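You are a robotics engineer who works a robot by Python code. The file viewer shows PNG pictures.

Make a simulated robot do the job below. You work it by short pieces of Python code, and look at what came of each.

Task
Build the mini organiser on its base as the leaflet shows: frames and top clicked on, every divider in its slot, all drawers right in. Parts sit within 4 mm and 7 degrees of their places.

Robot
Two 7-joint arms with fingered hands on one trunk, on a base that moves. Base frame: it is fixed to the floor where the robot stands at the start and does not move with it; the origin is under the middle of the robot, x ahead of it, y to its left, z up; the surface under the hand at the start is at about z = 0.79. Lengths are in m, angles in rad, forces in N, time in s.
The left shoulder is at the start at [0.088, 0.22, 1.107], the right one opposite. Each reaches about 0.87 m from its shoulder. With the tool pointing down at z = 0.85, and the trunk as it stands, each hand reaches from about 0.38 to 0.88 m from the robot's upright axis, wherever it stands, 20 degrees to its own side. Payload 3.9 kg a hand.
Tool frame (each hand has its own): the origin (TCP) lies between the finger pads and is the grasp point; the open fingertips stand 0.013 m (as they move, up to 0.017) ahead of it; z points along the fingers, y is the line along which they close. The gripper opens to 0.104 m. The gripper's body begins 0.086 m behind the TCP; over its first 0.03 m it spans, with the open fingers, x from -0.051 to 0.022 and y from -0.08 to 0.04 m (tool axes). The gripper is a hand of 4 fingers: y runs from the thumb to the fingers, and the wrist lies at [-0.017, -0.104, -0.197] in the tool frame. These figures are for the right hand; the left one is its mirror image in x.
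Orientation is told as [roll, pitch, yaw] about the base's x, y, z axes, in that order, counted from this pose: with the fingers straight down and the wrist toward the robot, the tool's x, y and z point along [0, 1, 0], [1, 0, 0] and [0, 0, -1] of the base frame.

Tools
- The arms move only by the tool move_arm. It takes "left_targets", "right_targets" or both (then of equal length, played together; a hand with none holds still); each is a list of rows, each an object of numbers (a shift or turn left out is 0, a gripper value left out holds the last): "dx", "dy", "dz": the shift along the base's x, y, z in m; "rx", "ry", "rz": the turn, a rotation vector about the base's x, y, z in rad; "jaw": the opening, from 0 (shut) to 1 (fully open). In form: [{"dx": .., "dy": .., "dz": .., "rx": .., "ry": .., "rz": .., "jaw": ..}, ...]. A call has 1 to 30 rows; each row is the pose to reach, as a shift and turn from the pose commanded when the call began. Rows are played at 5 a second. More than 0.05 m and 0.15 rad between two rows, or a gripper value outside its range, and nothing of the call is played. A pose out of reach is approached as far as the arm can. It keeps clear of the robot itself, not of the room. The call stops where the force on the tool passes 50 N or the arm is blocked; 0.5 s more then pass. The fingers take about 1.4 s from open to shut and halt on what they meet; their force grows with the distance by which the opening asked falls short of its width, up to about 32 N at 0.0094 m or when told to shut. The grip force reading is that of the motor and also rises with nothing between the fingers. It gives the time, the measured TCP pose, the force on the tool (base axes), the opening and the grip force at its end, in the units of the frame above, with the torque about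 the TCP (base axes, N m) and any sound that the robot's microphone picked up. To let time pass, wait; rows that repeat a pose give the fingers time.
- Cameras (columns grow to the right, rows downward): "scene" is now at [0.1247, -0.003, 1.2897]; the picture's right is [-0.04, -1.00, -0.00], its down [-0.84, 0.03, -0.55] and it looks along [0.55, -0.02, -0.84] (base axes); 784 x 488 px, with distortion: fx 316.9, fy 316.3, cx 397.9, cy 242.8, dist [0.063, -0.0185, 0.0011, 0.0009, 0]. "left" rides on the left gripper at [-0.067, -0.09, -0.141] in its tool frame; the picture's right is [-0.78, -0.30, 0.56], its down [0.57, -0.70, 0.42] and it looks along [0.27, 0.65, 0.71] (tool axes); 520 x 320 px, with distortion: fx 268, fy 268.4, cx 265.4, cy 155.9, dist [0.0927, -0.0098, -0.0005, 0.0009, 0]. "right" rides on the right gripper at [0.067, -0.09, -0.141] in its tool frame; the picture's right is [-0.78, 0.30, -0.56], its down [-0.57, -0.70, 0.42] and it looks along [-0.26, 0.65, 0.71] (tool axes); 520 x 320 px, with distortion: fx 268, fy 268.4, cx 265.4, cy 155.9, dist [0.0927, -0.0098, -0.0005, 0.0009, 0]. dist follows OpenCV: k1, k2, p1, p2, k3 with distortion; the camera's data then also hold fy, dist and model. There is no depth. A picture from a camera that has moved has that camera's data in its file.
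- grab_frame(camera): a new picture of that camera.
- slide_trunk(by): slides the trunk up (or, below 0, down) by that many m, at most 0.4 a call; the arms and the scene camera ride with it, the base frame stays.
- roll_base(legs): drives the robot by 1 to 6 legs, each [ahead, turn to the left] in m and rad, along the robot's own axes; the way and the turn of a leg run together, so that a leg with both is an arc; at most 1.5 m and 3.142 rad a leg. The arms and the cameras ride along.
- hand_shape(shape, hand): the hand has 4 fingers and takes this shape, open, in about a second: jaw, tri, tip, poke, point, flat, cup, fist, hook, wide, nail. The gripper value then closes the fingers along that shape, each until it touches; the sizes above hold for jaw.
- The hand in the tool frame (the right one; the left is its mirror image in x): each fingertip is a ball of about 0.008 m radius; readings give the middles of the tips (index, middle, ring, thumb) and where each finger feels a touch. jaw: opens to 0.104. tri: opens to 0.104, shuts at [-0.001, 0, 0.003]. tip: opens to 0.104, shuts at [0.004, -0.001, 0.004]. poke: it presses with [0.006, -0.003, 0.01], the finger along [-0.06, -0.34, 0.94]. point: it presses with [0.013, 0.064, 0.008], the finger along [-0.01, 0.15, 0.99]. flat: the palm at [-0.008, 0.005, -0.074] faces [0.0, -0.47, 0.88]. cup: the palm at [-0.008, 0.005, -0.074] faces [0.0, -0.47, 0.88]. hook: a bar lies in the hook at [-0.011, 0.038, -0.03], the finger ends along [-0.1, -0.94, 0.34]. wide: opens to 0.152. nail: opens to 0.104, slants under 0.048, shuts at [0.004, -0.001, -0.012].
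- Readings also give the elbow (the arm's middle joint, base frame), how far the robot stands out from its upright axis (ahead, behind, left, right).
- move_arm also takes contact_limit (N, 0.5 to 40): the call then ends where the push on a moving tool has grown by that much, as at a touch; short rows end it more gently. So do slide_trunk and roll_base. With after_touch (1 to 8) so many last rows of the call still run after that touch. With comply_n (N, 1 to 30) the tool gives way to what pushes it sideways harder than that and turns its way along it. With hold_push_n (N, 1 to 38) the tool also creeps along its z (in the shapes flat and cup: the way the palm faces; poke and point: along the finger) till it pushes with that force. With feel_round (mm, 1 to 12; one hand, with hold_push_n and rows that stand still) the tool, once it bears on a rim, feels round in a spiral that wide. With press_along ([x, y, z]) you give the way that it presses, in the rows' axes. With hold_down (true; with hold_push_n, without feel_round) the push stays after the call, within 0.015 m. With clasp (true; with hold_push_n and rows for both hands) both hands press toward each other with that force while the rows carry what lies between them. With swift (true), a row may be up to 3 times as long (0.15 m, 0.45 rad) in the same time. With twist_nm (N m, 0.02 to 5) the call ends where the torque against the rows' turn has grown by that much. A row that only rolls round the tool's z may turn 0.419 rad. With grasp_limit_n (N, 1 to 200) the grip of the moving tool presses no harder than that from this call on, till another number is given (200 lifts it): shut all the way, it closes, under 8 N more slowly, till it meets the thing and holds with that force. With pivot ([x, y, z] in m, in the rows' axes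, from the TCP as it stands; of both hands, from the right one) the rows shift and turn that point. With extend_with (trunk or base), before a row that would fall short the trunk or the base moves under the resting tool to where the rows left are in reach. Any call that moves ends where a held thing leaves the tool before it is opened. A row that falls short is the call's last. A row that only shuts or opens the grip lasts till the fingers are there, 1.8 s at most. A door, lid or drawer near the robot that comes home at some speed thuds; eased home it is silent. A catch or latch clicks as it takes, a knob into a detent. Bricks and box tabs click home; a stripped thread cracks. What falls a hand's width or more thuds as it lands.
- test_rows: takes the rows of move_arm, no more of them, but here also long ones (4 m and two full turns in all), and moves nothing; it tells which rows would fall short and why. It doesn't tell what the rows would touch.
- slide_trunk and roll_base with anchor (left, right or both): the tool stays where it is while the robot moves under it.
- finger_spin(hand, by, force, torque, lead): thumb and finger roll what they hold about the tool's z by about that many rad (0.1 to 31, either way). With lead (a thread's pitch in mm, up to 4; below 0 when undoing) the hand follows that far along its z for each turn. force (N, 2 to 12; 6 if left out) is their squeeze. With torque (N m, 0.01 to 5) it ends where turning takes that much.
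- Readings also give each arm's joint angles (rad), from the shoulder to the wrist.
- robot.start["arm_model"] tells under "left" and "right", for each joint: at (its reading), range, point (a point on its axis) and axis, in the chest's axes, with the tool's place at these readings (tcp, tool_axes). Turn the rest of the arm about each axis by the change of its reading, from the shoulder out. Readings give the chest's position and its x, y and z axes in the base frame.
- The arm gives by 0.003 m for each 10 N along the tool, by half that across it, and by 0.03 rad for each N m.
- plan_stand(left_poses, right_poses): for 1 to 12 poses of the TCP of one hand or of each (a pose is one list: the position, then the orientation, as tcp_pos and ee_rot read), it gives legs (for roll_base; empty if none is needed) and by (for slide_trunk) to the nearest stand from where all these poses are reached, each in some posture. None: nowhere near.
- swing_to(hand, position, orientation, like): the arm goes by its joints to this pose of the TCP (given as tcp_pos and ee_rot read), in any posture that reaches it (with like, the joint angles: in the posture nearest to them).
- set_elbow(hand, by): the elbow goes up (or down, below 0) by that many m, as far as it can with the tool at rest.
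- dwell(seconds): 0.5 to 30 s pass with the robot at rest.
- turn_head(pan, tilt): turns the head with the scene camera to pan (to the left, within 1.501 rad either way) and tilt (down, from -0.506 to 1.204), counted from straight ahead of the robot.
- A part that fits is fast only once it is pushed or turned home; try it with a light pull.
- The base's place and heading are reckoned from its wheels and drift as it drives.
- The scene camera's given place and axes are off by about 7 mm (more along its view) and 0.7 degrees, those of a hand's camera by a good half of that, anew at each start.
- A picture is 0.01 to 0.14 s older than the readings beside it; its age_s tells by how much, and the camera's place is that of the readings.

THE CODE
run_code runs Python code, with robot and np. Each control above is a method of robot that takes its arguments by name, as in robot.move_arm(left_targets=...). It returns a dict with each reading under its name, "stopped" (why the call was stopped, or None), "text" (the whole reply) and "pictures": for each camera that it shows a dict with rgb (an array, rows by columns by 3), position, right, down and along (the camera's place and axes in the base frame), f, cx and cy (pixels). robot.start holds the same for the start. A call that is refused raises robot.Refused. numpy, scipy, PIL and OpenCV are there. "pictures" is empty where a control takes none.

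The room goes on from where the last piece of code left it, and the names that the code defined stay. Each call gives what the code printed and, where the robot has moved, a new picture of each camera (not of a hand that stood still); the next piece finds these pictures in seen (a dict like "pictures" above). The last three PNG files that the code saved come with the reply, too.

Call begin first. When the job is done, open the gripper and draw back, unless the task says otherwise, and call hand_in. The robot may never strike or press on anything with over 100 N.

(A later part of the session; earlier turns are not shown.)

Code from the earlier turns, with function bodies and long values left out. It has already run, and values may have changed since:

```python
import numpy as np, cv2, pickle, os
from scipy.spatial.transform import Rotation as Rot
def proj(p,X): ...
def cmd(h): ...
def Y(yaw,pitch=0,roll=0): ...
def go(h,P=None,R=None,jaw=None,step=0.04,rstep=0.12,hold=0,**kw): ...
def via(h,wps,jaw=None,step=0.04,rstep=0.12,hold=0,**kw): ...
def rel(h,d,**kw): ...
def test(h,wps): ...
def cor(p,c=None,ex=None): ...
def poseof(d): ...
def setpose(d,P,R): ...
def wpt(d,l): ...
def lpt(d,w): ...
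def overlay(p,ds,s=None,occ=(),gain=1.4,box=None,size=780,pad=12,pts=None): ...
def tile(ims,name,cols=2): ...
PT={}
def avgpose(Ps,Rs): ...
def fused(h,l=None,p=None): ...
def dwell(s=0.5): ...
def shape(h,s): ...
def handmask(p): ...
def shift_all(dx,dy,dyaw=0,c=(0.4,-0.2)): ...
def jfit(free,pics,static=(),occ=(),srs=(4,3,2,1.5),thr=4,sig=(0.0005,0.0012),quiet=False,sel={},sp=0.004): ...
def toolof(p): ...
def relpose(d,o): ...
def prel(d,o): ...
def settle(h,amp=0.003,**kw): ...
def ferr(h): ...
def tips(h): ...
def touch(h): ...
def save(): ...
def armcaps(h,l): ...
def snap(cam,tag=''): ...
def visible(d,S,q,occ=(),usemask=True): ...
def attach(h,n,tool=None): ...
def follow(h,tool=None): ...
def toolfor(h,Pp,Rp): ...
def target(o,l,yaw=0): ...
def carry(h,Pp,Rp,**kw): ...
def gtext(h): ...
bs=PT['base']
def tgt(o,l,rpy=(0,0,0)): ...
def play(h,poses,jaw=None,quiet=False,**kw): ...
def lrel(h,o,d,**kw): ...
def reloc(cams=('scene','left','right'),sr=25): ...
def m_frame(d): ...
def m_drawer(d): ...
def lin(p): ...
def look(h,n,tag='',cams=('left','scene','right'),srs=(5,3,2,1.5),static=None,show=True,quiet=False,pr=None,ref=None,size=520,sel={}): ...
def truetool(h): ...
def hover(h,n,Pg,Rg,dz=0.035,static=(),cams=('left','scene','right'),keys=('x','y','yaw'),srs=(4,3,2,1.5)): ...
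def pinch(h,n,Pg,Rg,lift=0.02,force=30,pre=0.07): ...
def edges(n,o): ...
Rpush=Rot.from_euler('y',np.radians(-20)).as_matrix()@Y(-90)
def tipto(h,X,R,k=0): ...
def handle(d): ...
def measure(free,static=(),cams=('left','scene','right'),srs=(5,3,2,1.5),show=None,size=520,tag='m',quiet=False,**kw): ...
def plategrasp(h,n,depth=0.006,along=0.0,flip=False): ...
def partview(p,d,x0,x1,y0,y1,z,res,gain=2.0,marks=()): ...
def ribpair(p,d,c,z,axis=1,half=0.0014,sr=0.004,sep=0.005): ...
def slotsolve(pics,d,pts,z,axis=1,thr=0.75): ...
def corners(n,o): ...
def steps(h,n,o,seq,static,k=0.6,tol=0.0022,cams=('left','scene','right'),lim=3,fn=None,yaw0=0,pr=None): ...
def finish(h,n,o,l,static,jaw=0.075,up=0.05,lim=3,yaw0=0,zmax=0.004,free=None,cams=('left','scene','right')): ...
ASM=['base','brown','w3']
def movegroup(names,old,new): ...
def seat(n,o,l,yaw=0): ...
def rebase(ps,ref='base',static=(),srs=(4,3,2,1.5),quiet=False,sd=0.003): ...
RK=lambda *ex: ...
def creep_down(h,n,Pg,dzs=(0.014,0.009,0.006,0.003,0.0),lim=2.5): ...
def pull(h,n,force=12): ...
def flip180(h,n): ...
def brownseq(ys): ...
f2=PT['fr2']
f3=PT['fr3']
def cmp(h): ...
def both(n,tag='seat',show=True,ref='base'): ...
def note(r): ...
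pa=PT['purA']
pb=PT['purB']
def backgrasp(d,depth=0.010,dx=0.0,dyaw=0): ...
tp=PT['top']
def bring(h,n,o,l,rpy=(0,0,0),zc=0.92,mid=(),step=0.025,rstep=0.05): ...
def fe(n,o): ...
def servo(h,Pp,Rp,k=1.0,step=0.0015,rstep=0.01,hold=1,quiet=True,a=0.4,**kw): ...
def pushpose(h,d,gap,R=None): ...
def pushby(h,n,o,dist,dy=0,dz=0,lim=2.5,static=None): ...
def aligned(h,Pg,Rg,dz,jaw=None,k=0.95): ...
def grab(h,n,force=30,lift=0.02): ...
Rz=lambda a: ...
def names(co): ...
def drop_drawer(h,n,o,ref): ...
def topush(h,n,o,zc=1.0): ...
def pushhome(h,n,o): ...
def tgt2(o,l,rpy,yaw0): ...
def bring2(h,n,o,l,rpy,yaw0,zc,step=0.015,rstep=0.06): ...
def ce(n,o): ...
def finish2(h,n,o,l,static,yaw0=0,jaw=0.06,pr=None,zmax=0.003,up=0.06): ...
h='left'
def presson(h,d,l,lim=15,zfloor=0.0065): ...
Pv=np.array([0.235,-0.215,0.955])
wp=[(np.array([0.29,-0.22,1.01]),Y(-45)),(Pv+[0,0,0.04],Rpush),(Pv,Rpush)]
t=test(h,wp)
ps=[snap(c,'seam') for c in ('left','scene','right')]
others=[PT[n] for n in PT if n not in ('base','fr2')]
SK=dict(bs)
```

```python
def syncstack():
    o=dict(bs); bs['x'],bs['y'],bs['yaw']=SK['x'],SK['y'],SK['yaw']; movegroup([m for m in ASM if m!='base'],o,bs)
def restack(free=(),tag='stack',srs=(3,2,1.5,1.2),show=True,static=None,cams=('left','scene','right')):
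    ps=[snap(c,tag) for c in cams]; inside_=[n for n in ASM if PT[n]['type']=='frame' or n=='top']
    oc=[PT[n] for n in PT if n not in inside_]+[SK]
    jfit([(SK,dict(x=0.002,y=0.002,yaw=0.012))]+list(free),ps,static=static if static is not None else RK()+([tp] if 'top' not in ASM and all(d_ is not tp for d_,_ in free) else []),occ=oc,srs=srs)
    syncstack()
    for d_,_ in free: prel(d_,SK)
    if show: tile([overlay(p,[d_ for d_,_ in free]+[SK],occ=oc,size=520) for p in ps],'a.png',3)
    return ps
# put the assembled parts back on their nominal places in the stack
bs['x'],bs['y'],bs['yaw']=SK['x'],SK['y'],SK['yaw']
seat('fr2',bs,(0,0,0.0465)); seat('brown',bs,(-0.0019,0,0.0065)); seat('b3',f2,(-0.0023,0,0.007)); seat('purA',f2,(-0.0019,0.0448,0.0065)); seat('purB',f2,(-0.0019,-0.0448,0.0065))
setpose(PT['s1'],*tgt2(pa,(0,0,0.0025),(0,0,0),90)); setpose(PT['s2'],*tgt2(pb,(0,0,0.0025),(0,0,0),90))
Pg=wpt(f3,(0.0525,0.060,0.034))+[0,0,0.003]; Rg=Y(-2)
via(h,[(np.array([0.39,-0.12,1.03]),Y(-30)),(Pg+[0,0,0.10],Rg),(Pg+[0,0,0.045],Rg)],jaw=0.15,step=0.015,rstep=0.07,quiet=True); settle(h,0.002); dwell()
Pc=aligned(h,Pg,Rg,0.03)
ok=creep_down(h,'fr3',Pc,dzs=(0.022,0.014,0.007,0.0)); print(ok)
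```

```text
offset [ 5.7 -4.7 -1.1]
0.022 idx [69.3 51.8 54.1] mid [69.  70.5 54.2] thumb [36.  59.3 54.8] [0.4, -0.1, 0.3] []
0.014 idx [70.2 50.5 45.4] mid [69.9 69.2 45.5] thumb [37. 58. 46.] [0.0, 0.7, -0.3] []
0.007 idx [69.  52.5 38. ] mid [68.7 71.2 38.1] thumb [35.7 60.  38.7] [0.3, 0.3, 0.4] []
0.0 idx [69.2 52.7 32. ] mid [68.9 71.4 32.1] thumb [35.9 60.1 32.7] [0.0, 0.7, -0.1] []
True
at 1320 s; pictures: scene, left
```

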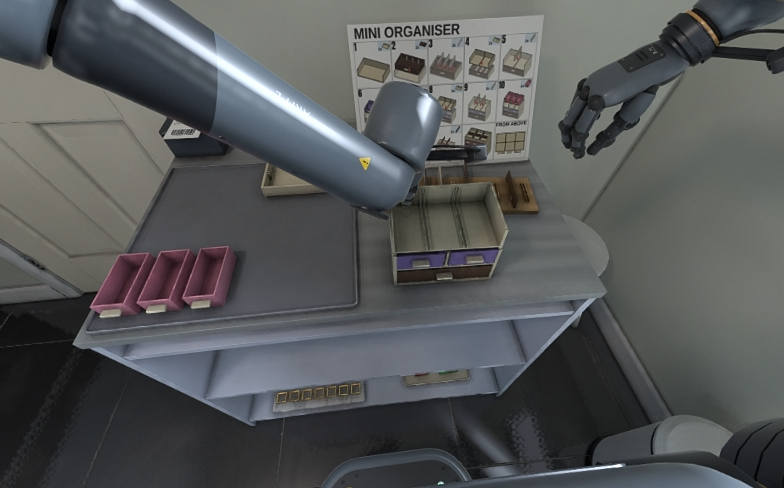

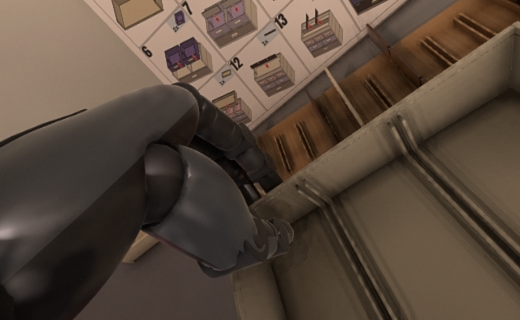

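```python
FR=['x','y','z','yaw','roll','pitch']
r=lrel(h,SK,(-0.009,0,0),step=0.0015,contact_limit=2.5,hold=2); dwell()
ps=restack([(f3,FR)]); edges('fr3',SK); print((lpt(f3,tips(h))*1000).round(1),gtext(h))
```

```text
left t=1322 P=[ 0.3993 -0.1836  0.9178] rpy=[ 0.3 -1.1 -2.2] err=[ 6.1 -6.4 -1.6] rerr=[ 0.3 -1.2 -0.2] F=[1.4, 0.8, -0.2] T=[0.01, -0.03, 0.02] gap=0.0151 grip=0.0
  stack x=351.6(0.4) y=-241.7(0.3) yaw=-0.97(0.25) n [0, 218, 147]
  fr3 x=351.4(0.4) y=-240.3(0.2) z=883.6(0.3) yaw=-1.63(0.12) roll=-1.11(0.19) pitch=0.07(0.32) n [439, 895, 745]
  med 0.38 pic shifts [[-0.2, 0.4, 0.1], [0.1, 0.1, 0.1], [0.4, -0.2, -0.0]]
  fr3 in stack: xyz=[-0.2  1.4 94.1] rpy=[-1.11  0.07 -0.67]
     left edge y,z [[91.8, 92.4], [90.6, 92.3]] right edge [[-87.8, 95.9], [-89.1, 95.8]]
[[62.6 50.6 31.5]
 [60.9 69.2 32. ]
 [37.7 86.9 89.6]
 [29.4 58.5 31.8]] left_finger_gap: 0.016 | left_grip_force: 0.0 | left_fingertips: [[-0.0077, 0.0163, 0.004], [0.0109, 0.0145, 0.0039], [0.0298, -0.0077, -0.0537], [-0.0001, -0.0169, 0.0031]] | left_touch: [[-0.008, 0.0088, 0.0038], [0.0105, 0.0088, 0.0037], -, -]
at 1323 s; pictures: scene, left, a.png
```

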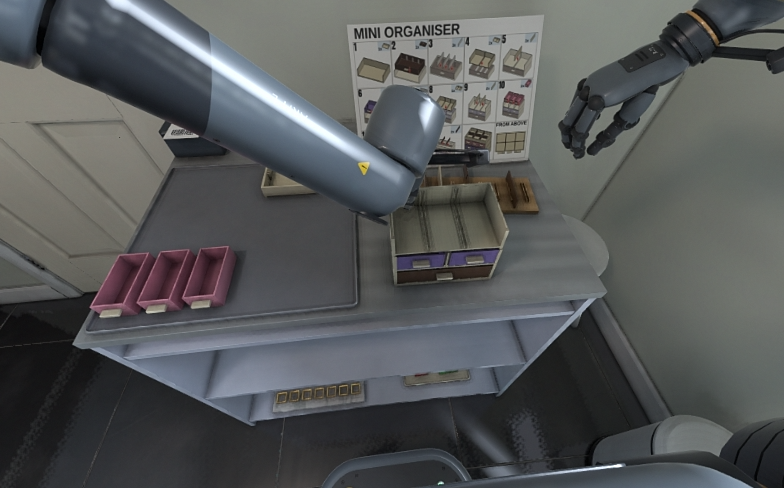

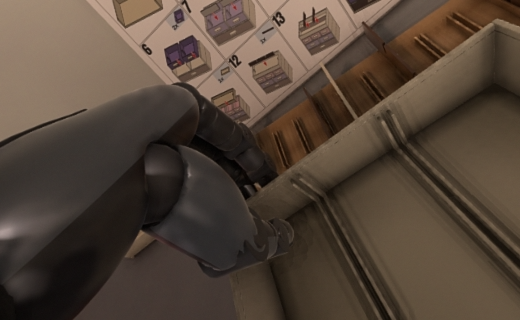

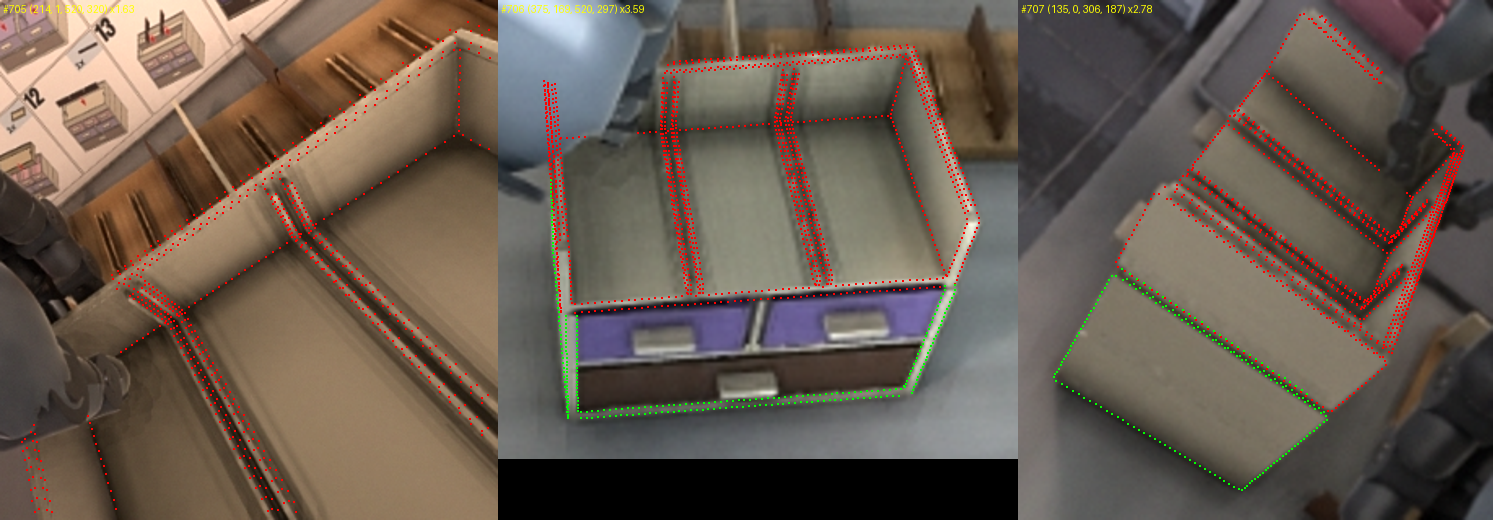

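```python
lrel(h,SK,(0.005,0,0),step=0.002,quiet=True); rel(h,(0,0,0.025),step=0.004,contact_limit=3,quiet=True); rel(h,(0,0,0.075),step=0.015,quiet=True)
Pg=wpt(f3,(-0.025,0.0873,0.034))+[0,0,0.003]; Rg=Y(-91)
wp=[(Pg+[0.02,0,0.10],Y(-45)),(Pg+[0,0,0.10],Rg),(Pg+[0,0,0.045],Rg)]
t=test(h,wp+[(Pg,Rg)]); print(t[:100])
if t.startswith('every'):
    via(h,wp,jaw=0.15,step=0.015,rstep=0.07,quiet=True); settle(h,0.002); dwell()
    Pc=aligned(h,Pg,Rg,0.03)
    ok=creep_down(h,'fr3',Pc,dzs=(0.022,0.014,0.007,0.0)); print(ok)
    ps=restack([(f3,FR)]); edges('fr3',SK); print((lpt(f3,tips(h))*1000).round(1))
```

```text
every row is in reach
left fingertips at the last pose, as now bent (base frame): [[0.326, -0.173, 0
offset [ 4.5 -5.2 -2.1]
0.022 idx [-31.   70.   53.3] mid [-12.7  70.4  54. ] thumb [-23.9 103.3  54.2] [0.3, -0.1, -0.3] []
0.014 idx [-29.7  69.4  45.9] mid [-11.4  69.9  46.6] thumb [-22.6 102.7  46.8] [0.5, -0.2, -0.6] []
0.007 idx [-31.2  68.9  39.2] mid [-12.9  69.3  39.9] thumb [-24.  102.2  40.1] [0.7, 0.3, 0.8] []
0.0 idx [-31.7  70.   31.8] mid [-13.4  70.4  32.5] thumb [-24.5 103.3  32.7] [-0.5, -1.1, -0.3] []
True
  stack x=351.0(0.4) y=-241.5(0.3) yaw=-0.84(0.12) n [177, 213, 143]
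  fr3 x=351.2(0.4) y=-240.1(0.3) z=882.9(0.3) yaw=-1.60(0.11) roll=-1.24(0.17) pitch=-0.31(0.30) n [322, 919, 779]
  med 0.39 pic shifts [[0.1, 0.0, -0.1], [0.0, 0.1, 0.1], [0.2, -0.1, 0.2]]
  fr3 in stack: xyz=[ 0.1  1.4 93.4] rpy=[-1.24 -0.31 -0.76]
     left edge y,z [[92.0, 91.2], [90.5, 91.7]] right edge [[-87.7, 95.1], [-89.1, 95.6]]
[[-31.1  69.7  32.9]
 [-12.8  70.1  33.5]
 [  5.8  94.2  90.7]
 [-23.9 103.   33.8]]
at 1343 s; pictures: scene, left, a.png
```

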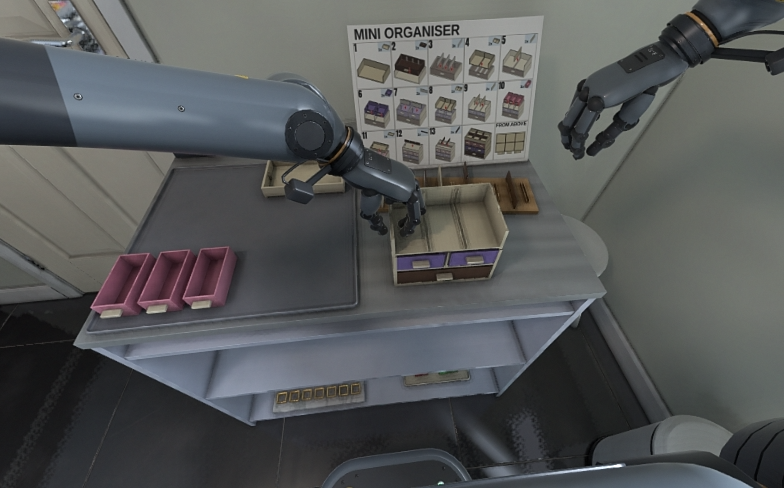

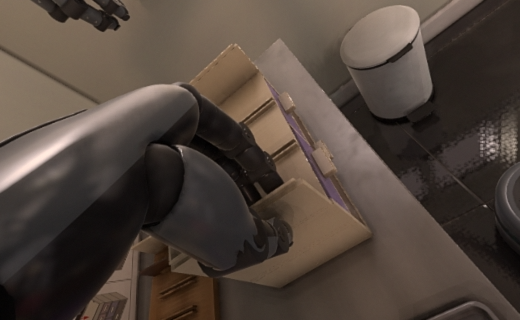

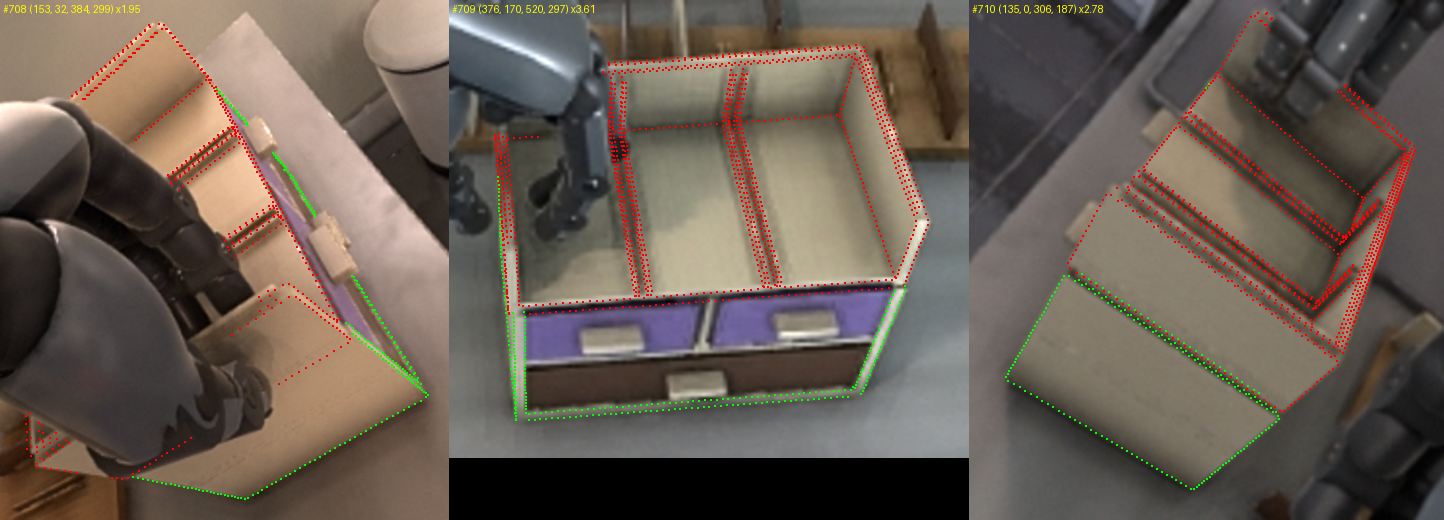

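```python
r=lrel(h,SK,(0,-0.008,0),step=0.0015,contact_limit=2.5,hold=2); dwell()
ps=restack([(f3,FR)]); c=edges('fr3',SK); print((lpt(f3,tips(h))*1000).round(1),gtext(h))
tile([overlay(ps[1],[],box=(375,165,525,296),size=780),overlay(ps[2],[],box=(130,0,340,190),size=780)],'b.png',2)
```

```text
left t=1345 P=[ 0.3304 -0.1599  0.9192] rpy=[  0.5  -1.3 -90.9] err=[ 5.8 -5.2  0.3] rerr=[-1.3 -0.5  0.1] F=[0.0, 2.7, -1.2] T=[-0.02, 0.02, 0.03] gap=0.018 grip=0.1
  stack x=351.0(0.4) y=-243.4(0.3) yaw=-0.74(0.17) n [166, 202, 135]
  fr3 x=350.7(0.3) y=-241.9(0.3) z=882.7(0.3) yaw=-1.33(0.11) roll=-1.37(0.16) pitch=0.41(0.29) n [329, 824, 753]
  med 0.41 pic shifts [[0.1, -0.1, -0.0], [-0.1, -0.0, 0.2], [0.1, -0.1, 0.1]]
  fr3 in stack: xyz=[-0.3  1.6 93.2] rpy=[-1.37  0.41 -0.58]
     left edge y,z [[92.0, 91.4], [90.8, 90.6]] right edge [[-87.7, 95.7], [-88.8, 94.9]]
[[-30.4  64.4  34.1]
 [-12.1  64.7  35. ]
 [  6.   88.5  92.5]
 [-23.1  97.   35.2]] left_finger_gap: 0.0145 | left_grip_force: 0.0 | left_fingertips: [[-0.0077, 0.0163, 0.004], [0.0106, 0.0161, 0.0035], [0.0298, -0.0077, -0.0537], [-0.0002, -0.0163, 0.0031]] | left_touch: [-, -, -, [-0.0005, -0.0089, 0.0029]]
at 1345 s; pictures: scene, left, a.png, b.png
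```

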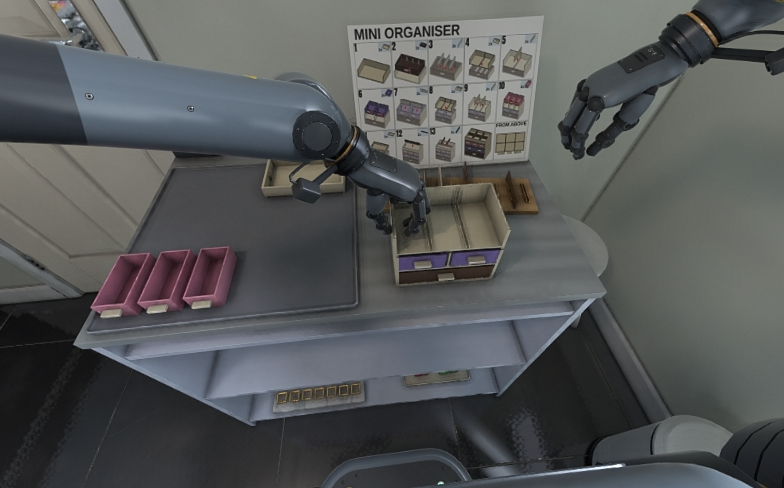

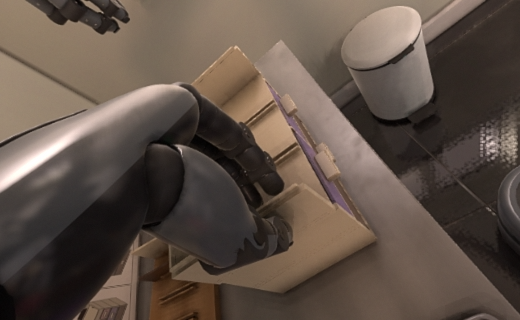

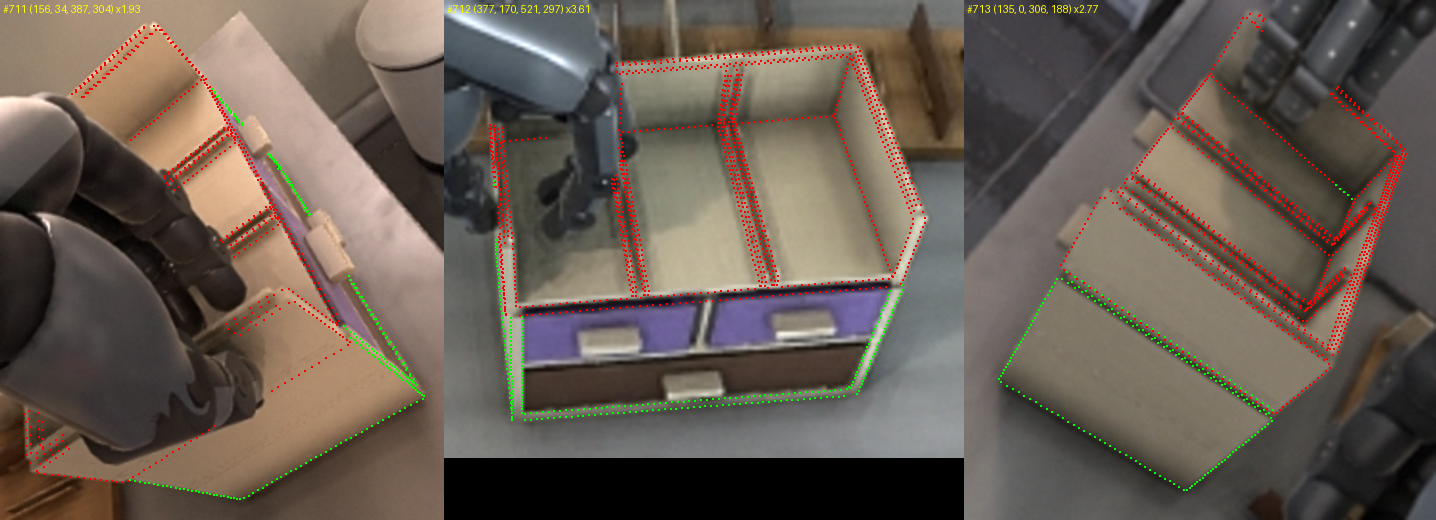

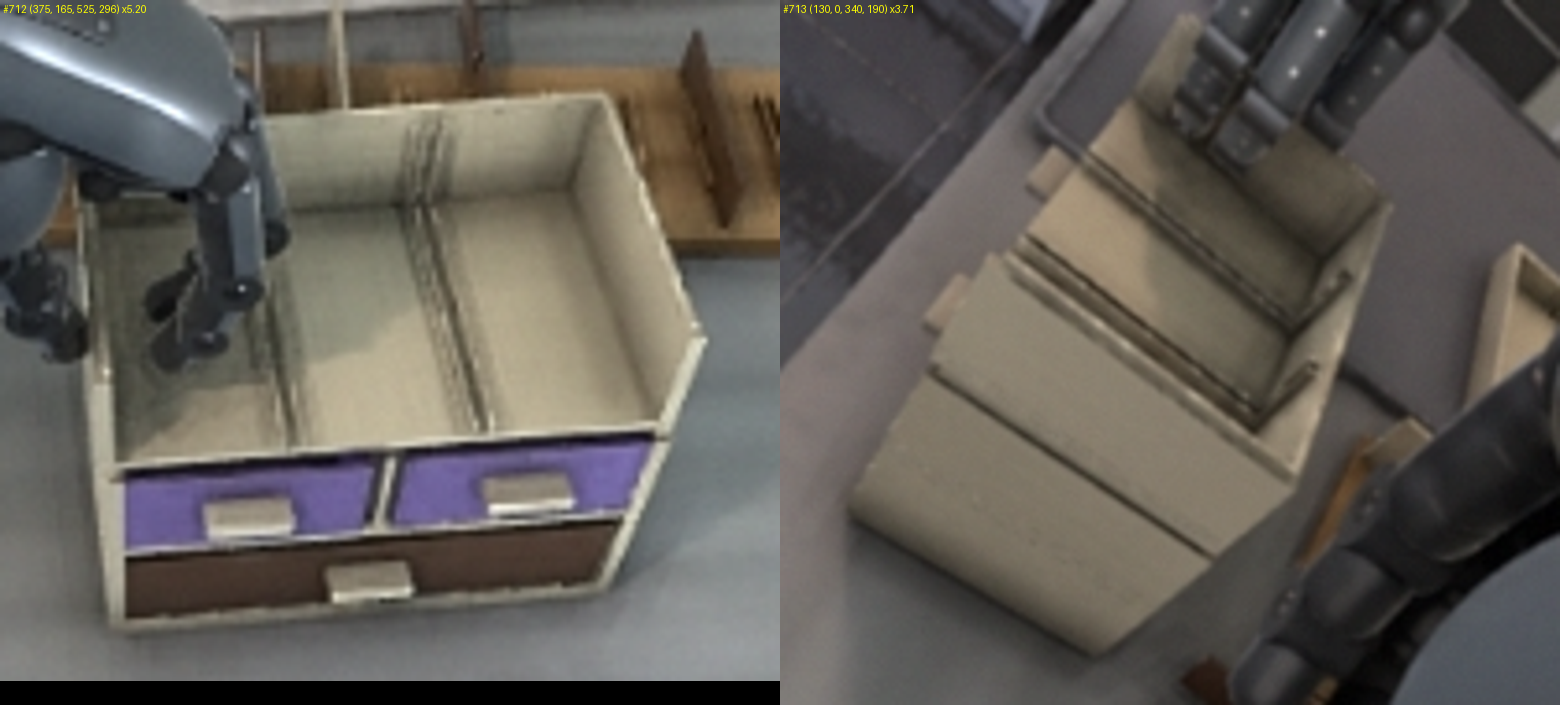

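```python
tl=lpt(f3,tips(h)); dy=0.0873-(tl[3,1]+0.5*(tl[0,1]+tl[1,1]))/2; print(dy)
lrel(h,SK,(0,dy,0),step=0.002,hold=2,quiet=True); print((lpt(f3,tips(h))*1000).round(1))
rel(h,(0,0,0),jaw=0,hold=4,grasp_limit_n=8); print(gtext(h))
r=lrel(h,SK,(-0.002,0,0),step=0.0007,contact_limit=3,hold=2); dwell()
ps=restack([(f3,FR)]); c=edges('fr3',SK)
```

```text
0.006536136742523499
[[-30.5  69.8  33. ]
 [-12.2  70.2  33.8]
 [  5.9  94.   91.3]
 [-23.3 102.5  34.1]]
left t=1349 P=[ 0.3296 -0.154   0.9176] rpy=[  0.5  -1.3 -90.9] err=[ 4.9 -5.8 -1.3] rerr=[-1.3 -0.5  0.1] F=[0.1, 0.5, -0.2] T=[0.02, -0.01, -0.04] gap=0.0011 grip=7.9
left_finger_gap: 0.0011 | left_grip_force: 7.9 | left_fingertips: [[-0.0071, 0.0077, 0.0028], [0.0116, 0.0066, 0.0042], [0.03, -0.0064, -0.063], [0.0006, -0.0084, 0.0036]] | left_touch: [[-0.0072, 0.0019, 0.0033], [0.0113, 0.0018, 0.0042], -, [-0.0003, -0.0035, 0.0021]]
left t=1350 P=[ 0.3295 -0.1524  0.918 ] rpy=[  0.5  -1.3 -90.9] err=[ 6.8 -4.2 -0.9] rerr=[-1.3 -0.5  0.1] F=[0.9, 1.6, 1.1] T=[0.01, -0.03, -0.07] gap=0.0 grip=8.2
  stack x=350.7(0.4) y=-244.0(0.3) yaw=-0.23(0.13) n [178, 202, 157]
  fr3 x=350.4(0.3) y=-242.4(0.3) z=882.6(0.3) yaw=-0.63(0.12) roll=-1.77(0.16) pitch=-0.10(0.29) n [316, 906, 735]
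  med 0.39 pic shifts [[0.1, -0.1, 0.0], [-0.1, 0.1, 0.1], [0.2, -0.0, 0.2]]
  fr3 in stack: xyz=[-0.2  1.5 93.1] rpy=[-1.77 -0.1  -0.41]
     left edge y,z [[91.7, 90.2], [90.9, 90.4]] right edge [[-87.9, 95.8], [-88.7, 95.9]]
at 1350 s; pictures: scene, left, a.png
```

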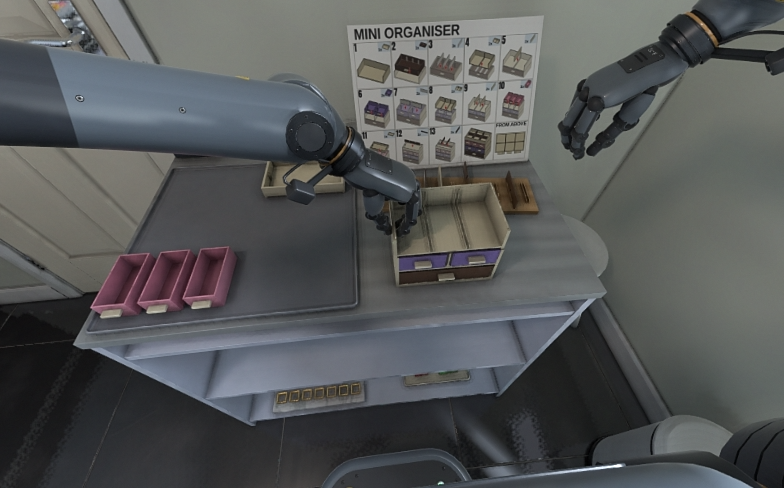

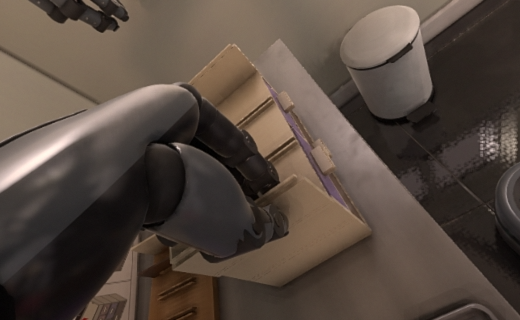

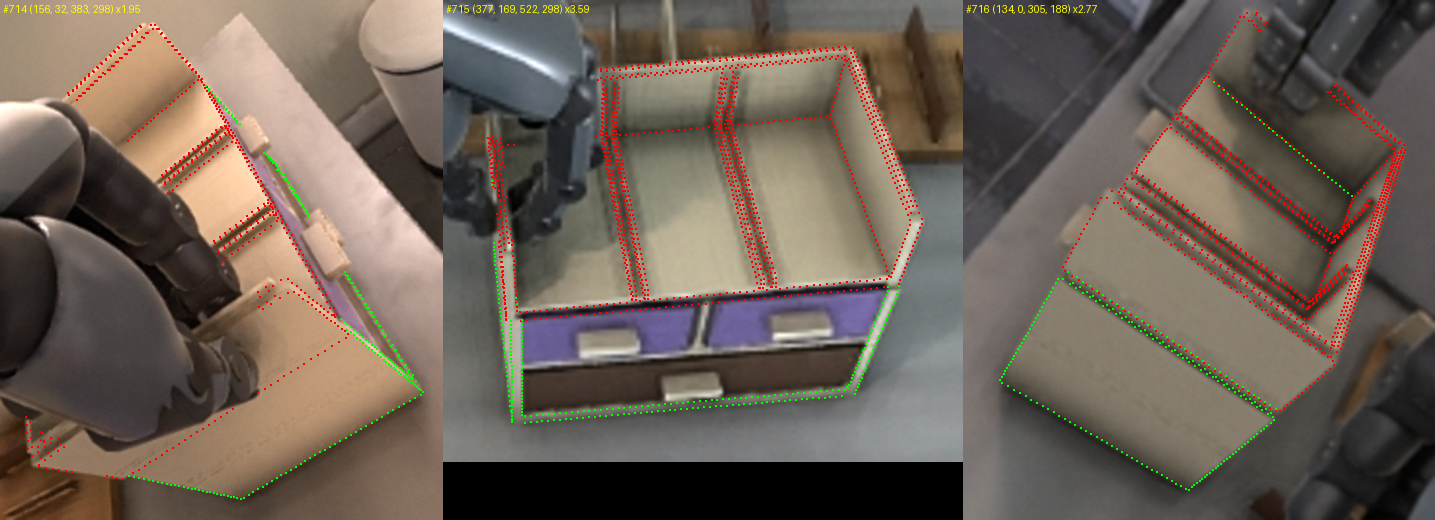

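```python
rel(h,(0,0,0),jaw=0.15,hold=3,quiet=True); rel(h,(0,0,0.025),step=0.004,contact_limit=3,quiet=True); rel(h,(0,0,0.075),step=0.015,jaw=0.05,quiet=True)
Ry=lambda a:Rot.from_euler('y',np.radians(a)).as_matrix()
cands=[(np.array([0.345,-0.075,0.86]),Ry(-25)@Y(0)),(np.array([0.34,-0.08,0.87]),Ry(-15)@Y(0)),(np.array([0.335,-0.085,0.88]),Y(0))]
for Pv,Rv in cands:
    wp=[(np.array([0.36,-0.06,1.01]),Y(-40)),(Pv+[0,0,0.11],Rv),(Pv,Rv)]
    t=test(h,wp); print(t[:200].split('\n')[0])
    if t.startswith('every'):
        via(h,wp[:2],step=0.015,rstep=0.07,quiet=True); go(h,Pv,Rv,step=0.008,contact_limit=3,hold=1); dwell(); break
ps=restack([(f3,FR)]); c=edges('fr3',SK)
uv=proj(cor(ps[0]),wpt(SK,(-0.055,0.087,0.093))[None])[0]; print(uv); bx=(int(uv[0]-50),int(uv[1]-45),int(uv[0]+50),int(uv[1]+45))
tile([overlay(ps[0],[],box=bx,size=780),overlay(ps[0],[f3,SK],box=bx,size=780)],'b.png',2)
```

```text
every row is in reach
left t=1368 P=[ 0.3498 -0.0805  0.8592] rpy=[  0.5 -26.4   0. ] err=[ 4.8 -5.5 -0.8] rerr=[ 0.5 -1.4  0.2] F=[-0.3, -0.1, 0.4] T=[0.03, -0.04, -0.01] gap=0.0046 grip=0.1
  stack x=350.8(0.4) y=-243.9(0.2) yaw=-0.42(0.12) n [87, 158, 125]
  fr3 x=350.3(0.4) y=-241.8(0.2) z=882.5(0.3) yaw=-0.65(0.10) roll=-1.08(0.12) pitch=-0.40(0.19) n [257, 1034, 800]
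  med 0.38 pic shifts [[0.1, -0.3, 0.0], [-0.1, 0.1, 0.2], [0.0, -0.3, 0.2]]
  fr3 in stack: xyz=[-0.5  2.  93. ] rpy=[-1.08 -0.4  -0.23]
     left edge y,z [[92.1, 90.9], [91.7, 91.7]] right edge [[-87.6, 94.3], [-88.0, 95.0]]
[397.1045 150.6204]
at 1368 s; pictures: scene, left, a.png, b.png
```

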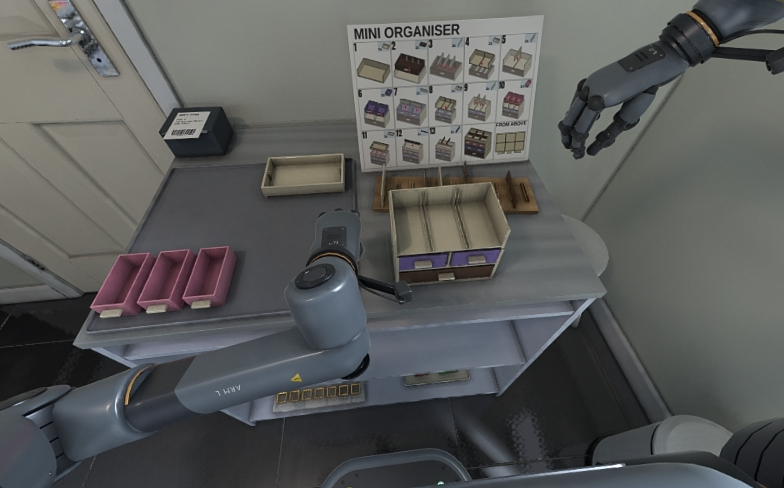

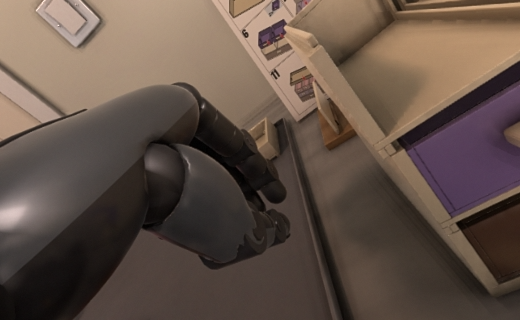

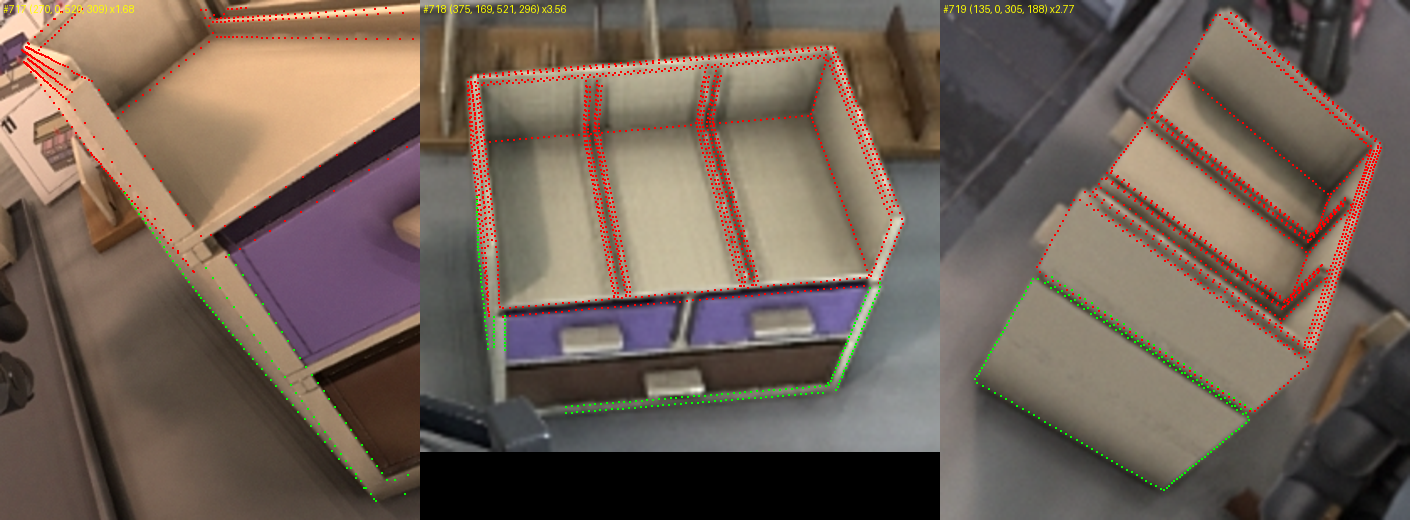

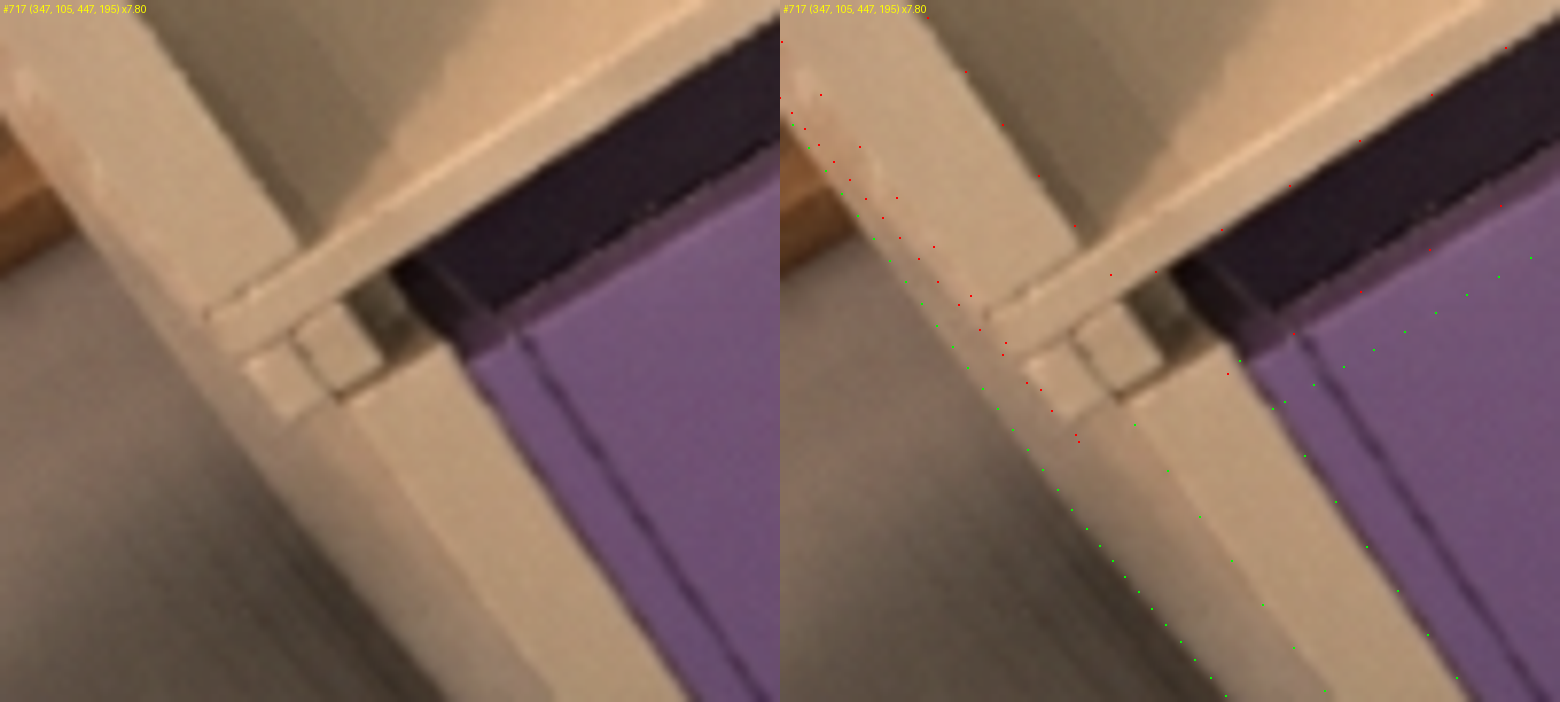

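```python
rel(h,(0,0,0.04),step=0.008,quiet=True); rel(h,(0,0,0.10),step=0.015,quiet=True)
Pg=wpt(f3,(-0.012,0.0873,0.034))+[0,0,0.003]; Rg=Y(-90.5)
wp=[(np.array([0.35,-0.10,1.02]),Y(-45)),(Pg+[0,0,0.10],Rg),(Pg+[0,0,0.045],Rg)]
via(h,wp,jaw=0.15,step=0.015,rstep=0.07,quiet=True); settle(h,0.002); dwell()
Pc=aligned(h,Pg,Rg,0.03)
if creep_down(h,'fr3',Pc,dzs=(0.022,0.014,0.007,0.0)):
    rel(h,(0,0,0),jaw=0,hold=4,grasp_limit_n=10); print(gtext(h))
    z0=fused(h)[0][2]
    r=rel(h,(0,0,0.0025),step=0.0008,contact_limit=4,hold=2); dwell(); print('lifted',(fused(h)[0][2]-z0)*1000)
    ps=restack([(f3,FR)]); c=edges('fr3',SK)
```

```text
offset [ 5.4 -6.2 -1.6]
0.022 idx [-18.4  72.6  51.6] mid [ 0.4 70.7 51.8] thumb [-10.8 103.8  52.3] [-0.1, 0.2, -0.1] []
0.014 idx [-19.6  72.3  44.6] mid [-0.8 70.4 44.8] thumb [-11.8 103.4  45.3] [0.0, -0.5, -0.1] []
0.007 idx [-20.4  72.7  38.8] mid [-1.6 70.8 39. ] thumb [-12.6 103.9  39.5] [0.5, 0.1, -0.6] []
0.0 idx [-18.4  73.4  32.1] mid [ 0.4 71.5 32.3] thumb [-10.7 104.6  32.7] [0.2, -0.3, -0.1] []
left t=1389 P=[ 0.3404 -0.1533  0.9173] rpy=[  0.5  -1.4 -90.4] err=[ 6.4 -5.4 -0.4] rerr=[-1.4 -0.4  0.2] F=[0.0, -0.1, -1.1] T=[0.0, -0.02, -0.01] gap=0.0032 grip=9.9
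left_finger_gap: 0.0032 | left_grip_force: 9.9 | left_fingertips: [[-0.0073, 0.0068, 0.0042], [0.0103, 0.0087, 0.0032], [0.03, -0.006, -0.0632], [0.0002, -0.0106, 0.0023]] | left_touch: [[-0.0069, 0.0012, 0.0034], [0.0106, 0.0021, 0.0027], -, [0.0, -0.0024, 0.0022]]
left t=1391 P=[ 0.3396 -0.1524  0.9211] rpy=[  0.3  -1.3 -90.5] err=[ 5.6 -4.5  0.9] rerr=[-1.3 -0.3  0. ] F=[0.6, 0.1, -0.6] T=[0.03, 0.01, -0.01] gap=0.0032 grip=9.9
lifted 3.5412990785971266
  stack x=350.7(0.4) y=-243.7(0.3) yaw=-0.28(0.12) n [176, 208, 156]
  fr3 x=350.8(0.4) y=-241.0(0.4) z=883.9(0.3) yaw=-0.90(0.13) roll=-0.76(0.16) pitch=-0.18(0.30) n [357, 928, 698]
  med 0.39 pic shifts [[-0.1, -0.2, 0.2], [-0.1, 0.1, 0.1], [0.2, -0.2, 0.1]]
  fr3 in stack: xyz=[ 0.1  2.7 94.4] rpy=[-0.76 -0.18 -0.62]
     left edge y,z [[93.1, 93.0], [91.9, 93.3]] right edge [[-86.5, 95.4], [-87.7, 95.7]]
at 1391 s; pictures: scene, left, a.png
```

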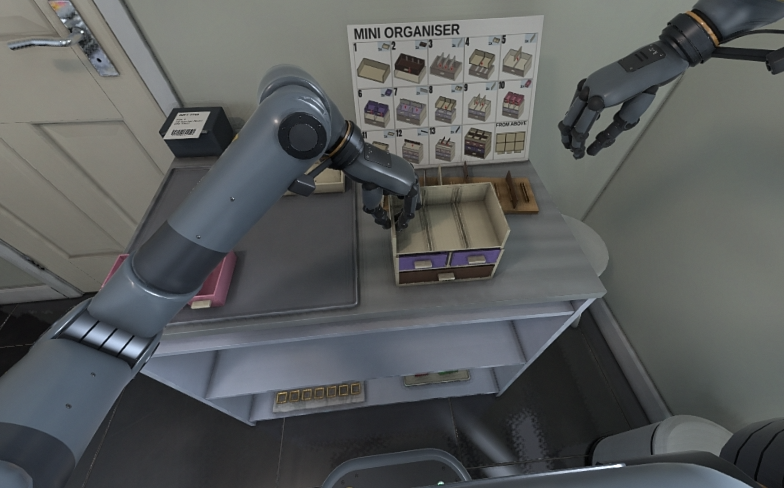

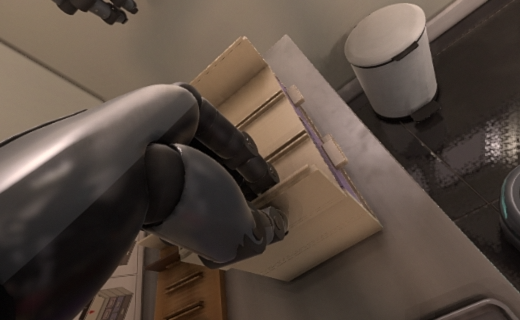

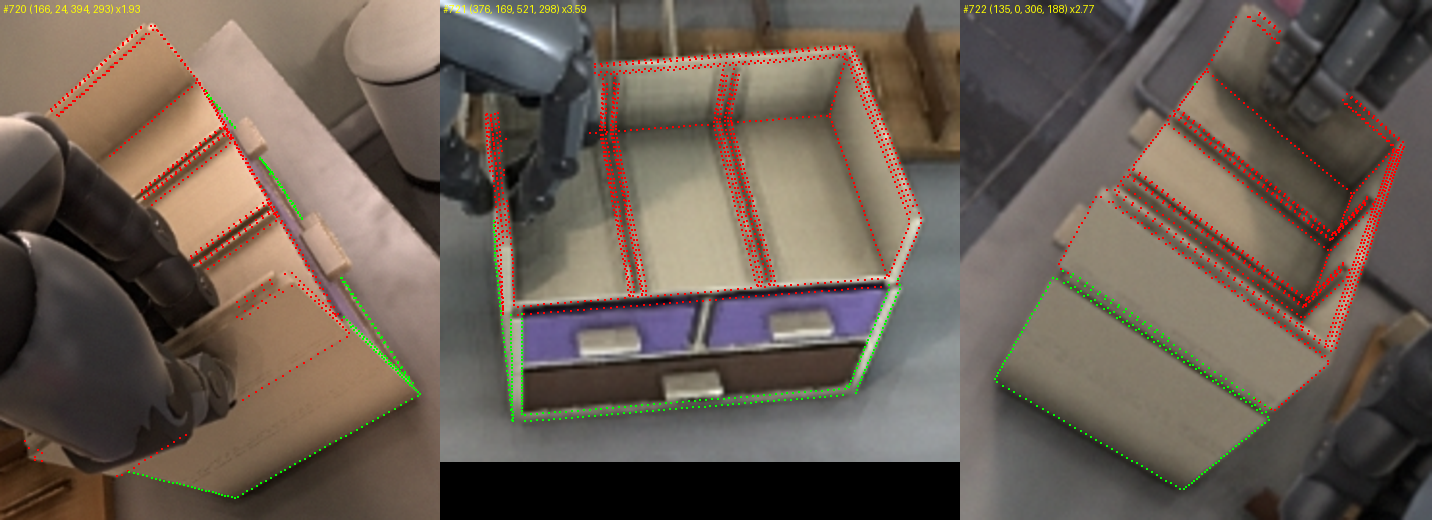

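```python
Pq,Rq=cmd(h)
r=go(h,Pq+poseof(SK)[1]@[-0.0004,-0.003,0],Rz(0.5)@Rq,step=0.0008,rstep=0.004,contact_limit=3,hold=2); dwell()
ps=restack([(f3,FR)]); c=edges('fr3',SK)
tile([overlay(ps[1],[],box=(375,165,525,296),size=780),overlay(ps[2],[],box=(130,0,340,190),size=780)],'b.png',2)
```

```text
left t=1393 P=[ 0.3398 -0.1563  0.9184] rpy=[  0.5  -1.4 -90.4] err=[ 6.2 -5.4 -1.8] rerr=[-1.4 -0.5 -0.3] F=[-0.4, -0.6, -1.1] T=[0.01, -0.01, -0.03] gap=0.0032 grip=10.4
  stack x=350.9(0.4) y=-243.8(0.3) yaw=-0.32(0.12) n [178, 204, 127]
  fr3 x=350.7(0.4) y=-241.2(0.4) z=883.6(0.3) yaw=-0.36(0.13) roll=0.02(0.20) pitch=-0.37(0.35) n [342, 869, 652]
  med 0.45 pic shifts [[0.1, -0.1, -0.0], [-0.1, -0.1, 0.0], [0.0, -0.0, 0.1]]
  fr3 in stack: xyz=[-0.2  2.6 94.1] rpy=[ 0.02 -0.37 -0.05]
     left edge y,z [[92.5, 93.8], [92.4, 94.5]] right edge [[-87.2, 93.8], [-87.3, 94.5]]
at 1393 s; pictures: scene, left, a.png, b.png
```

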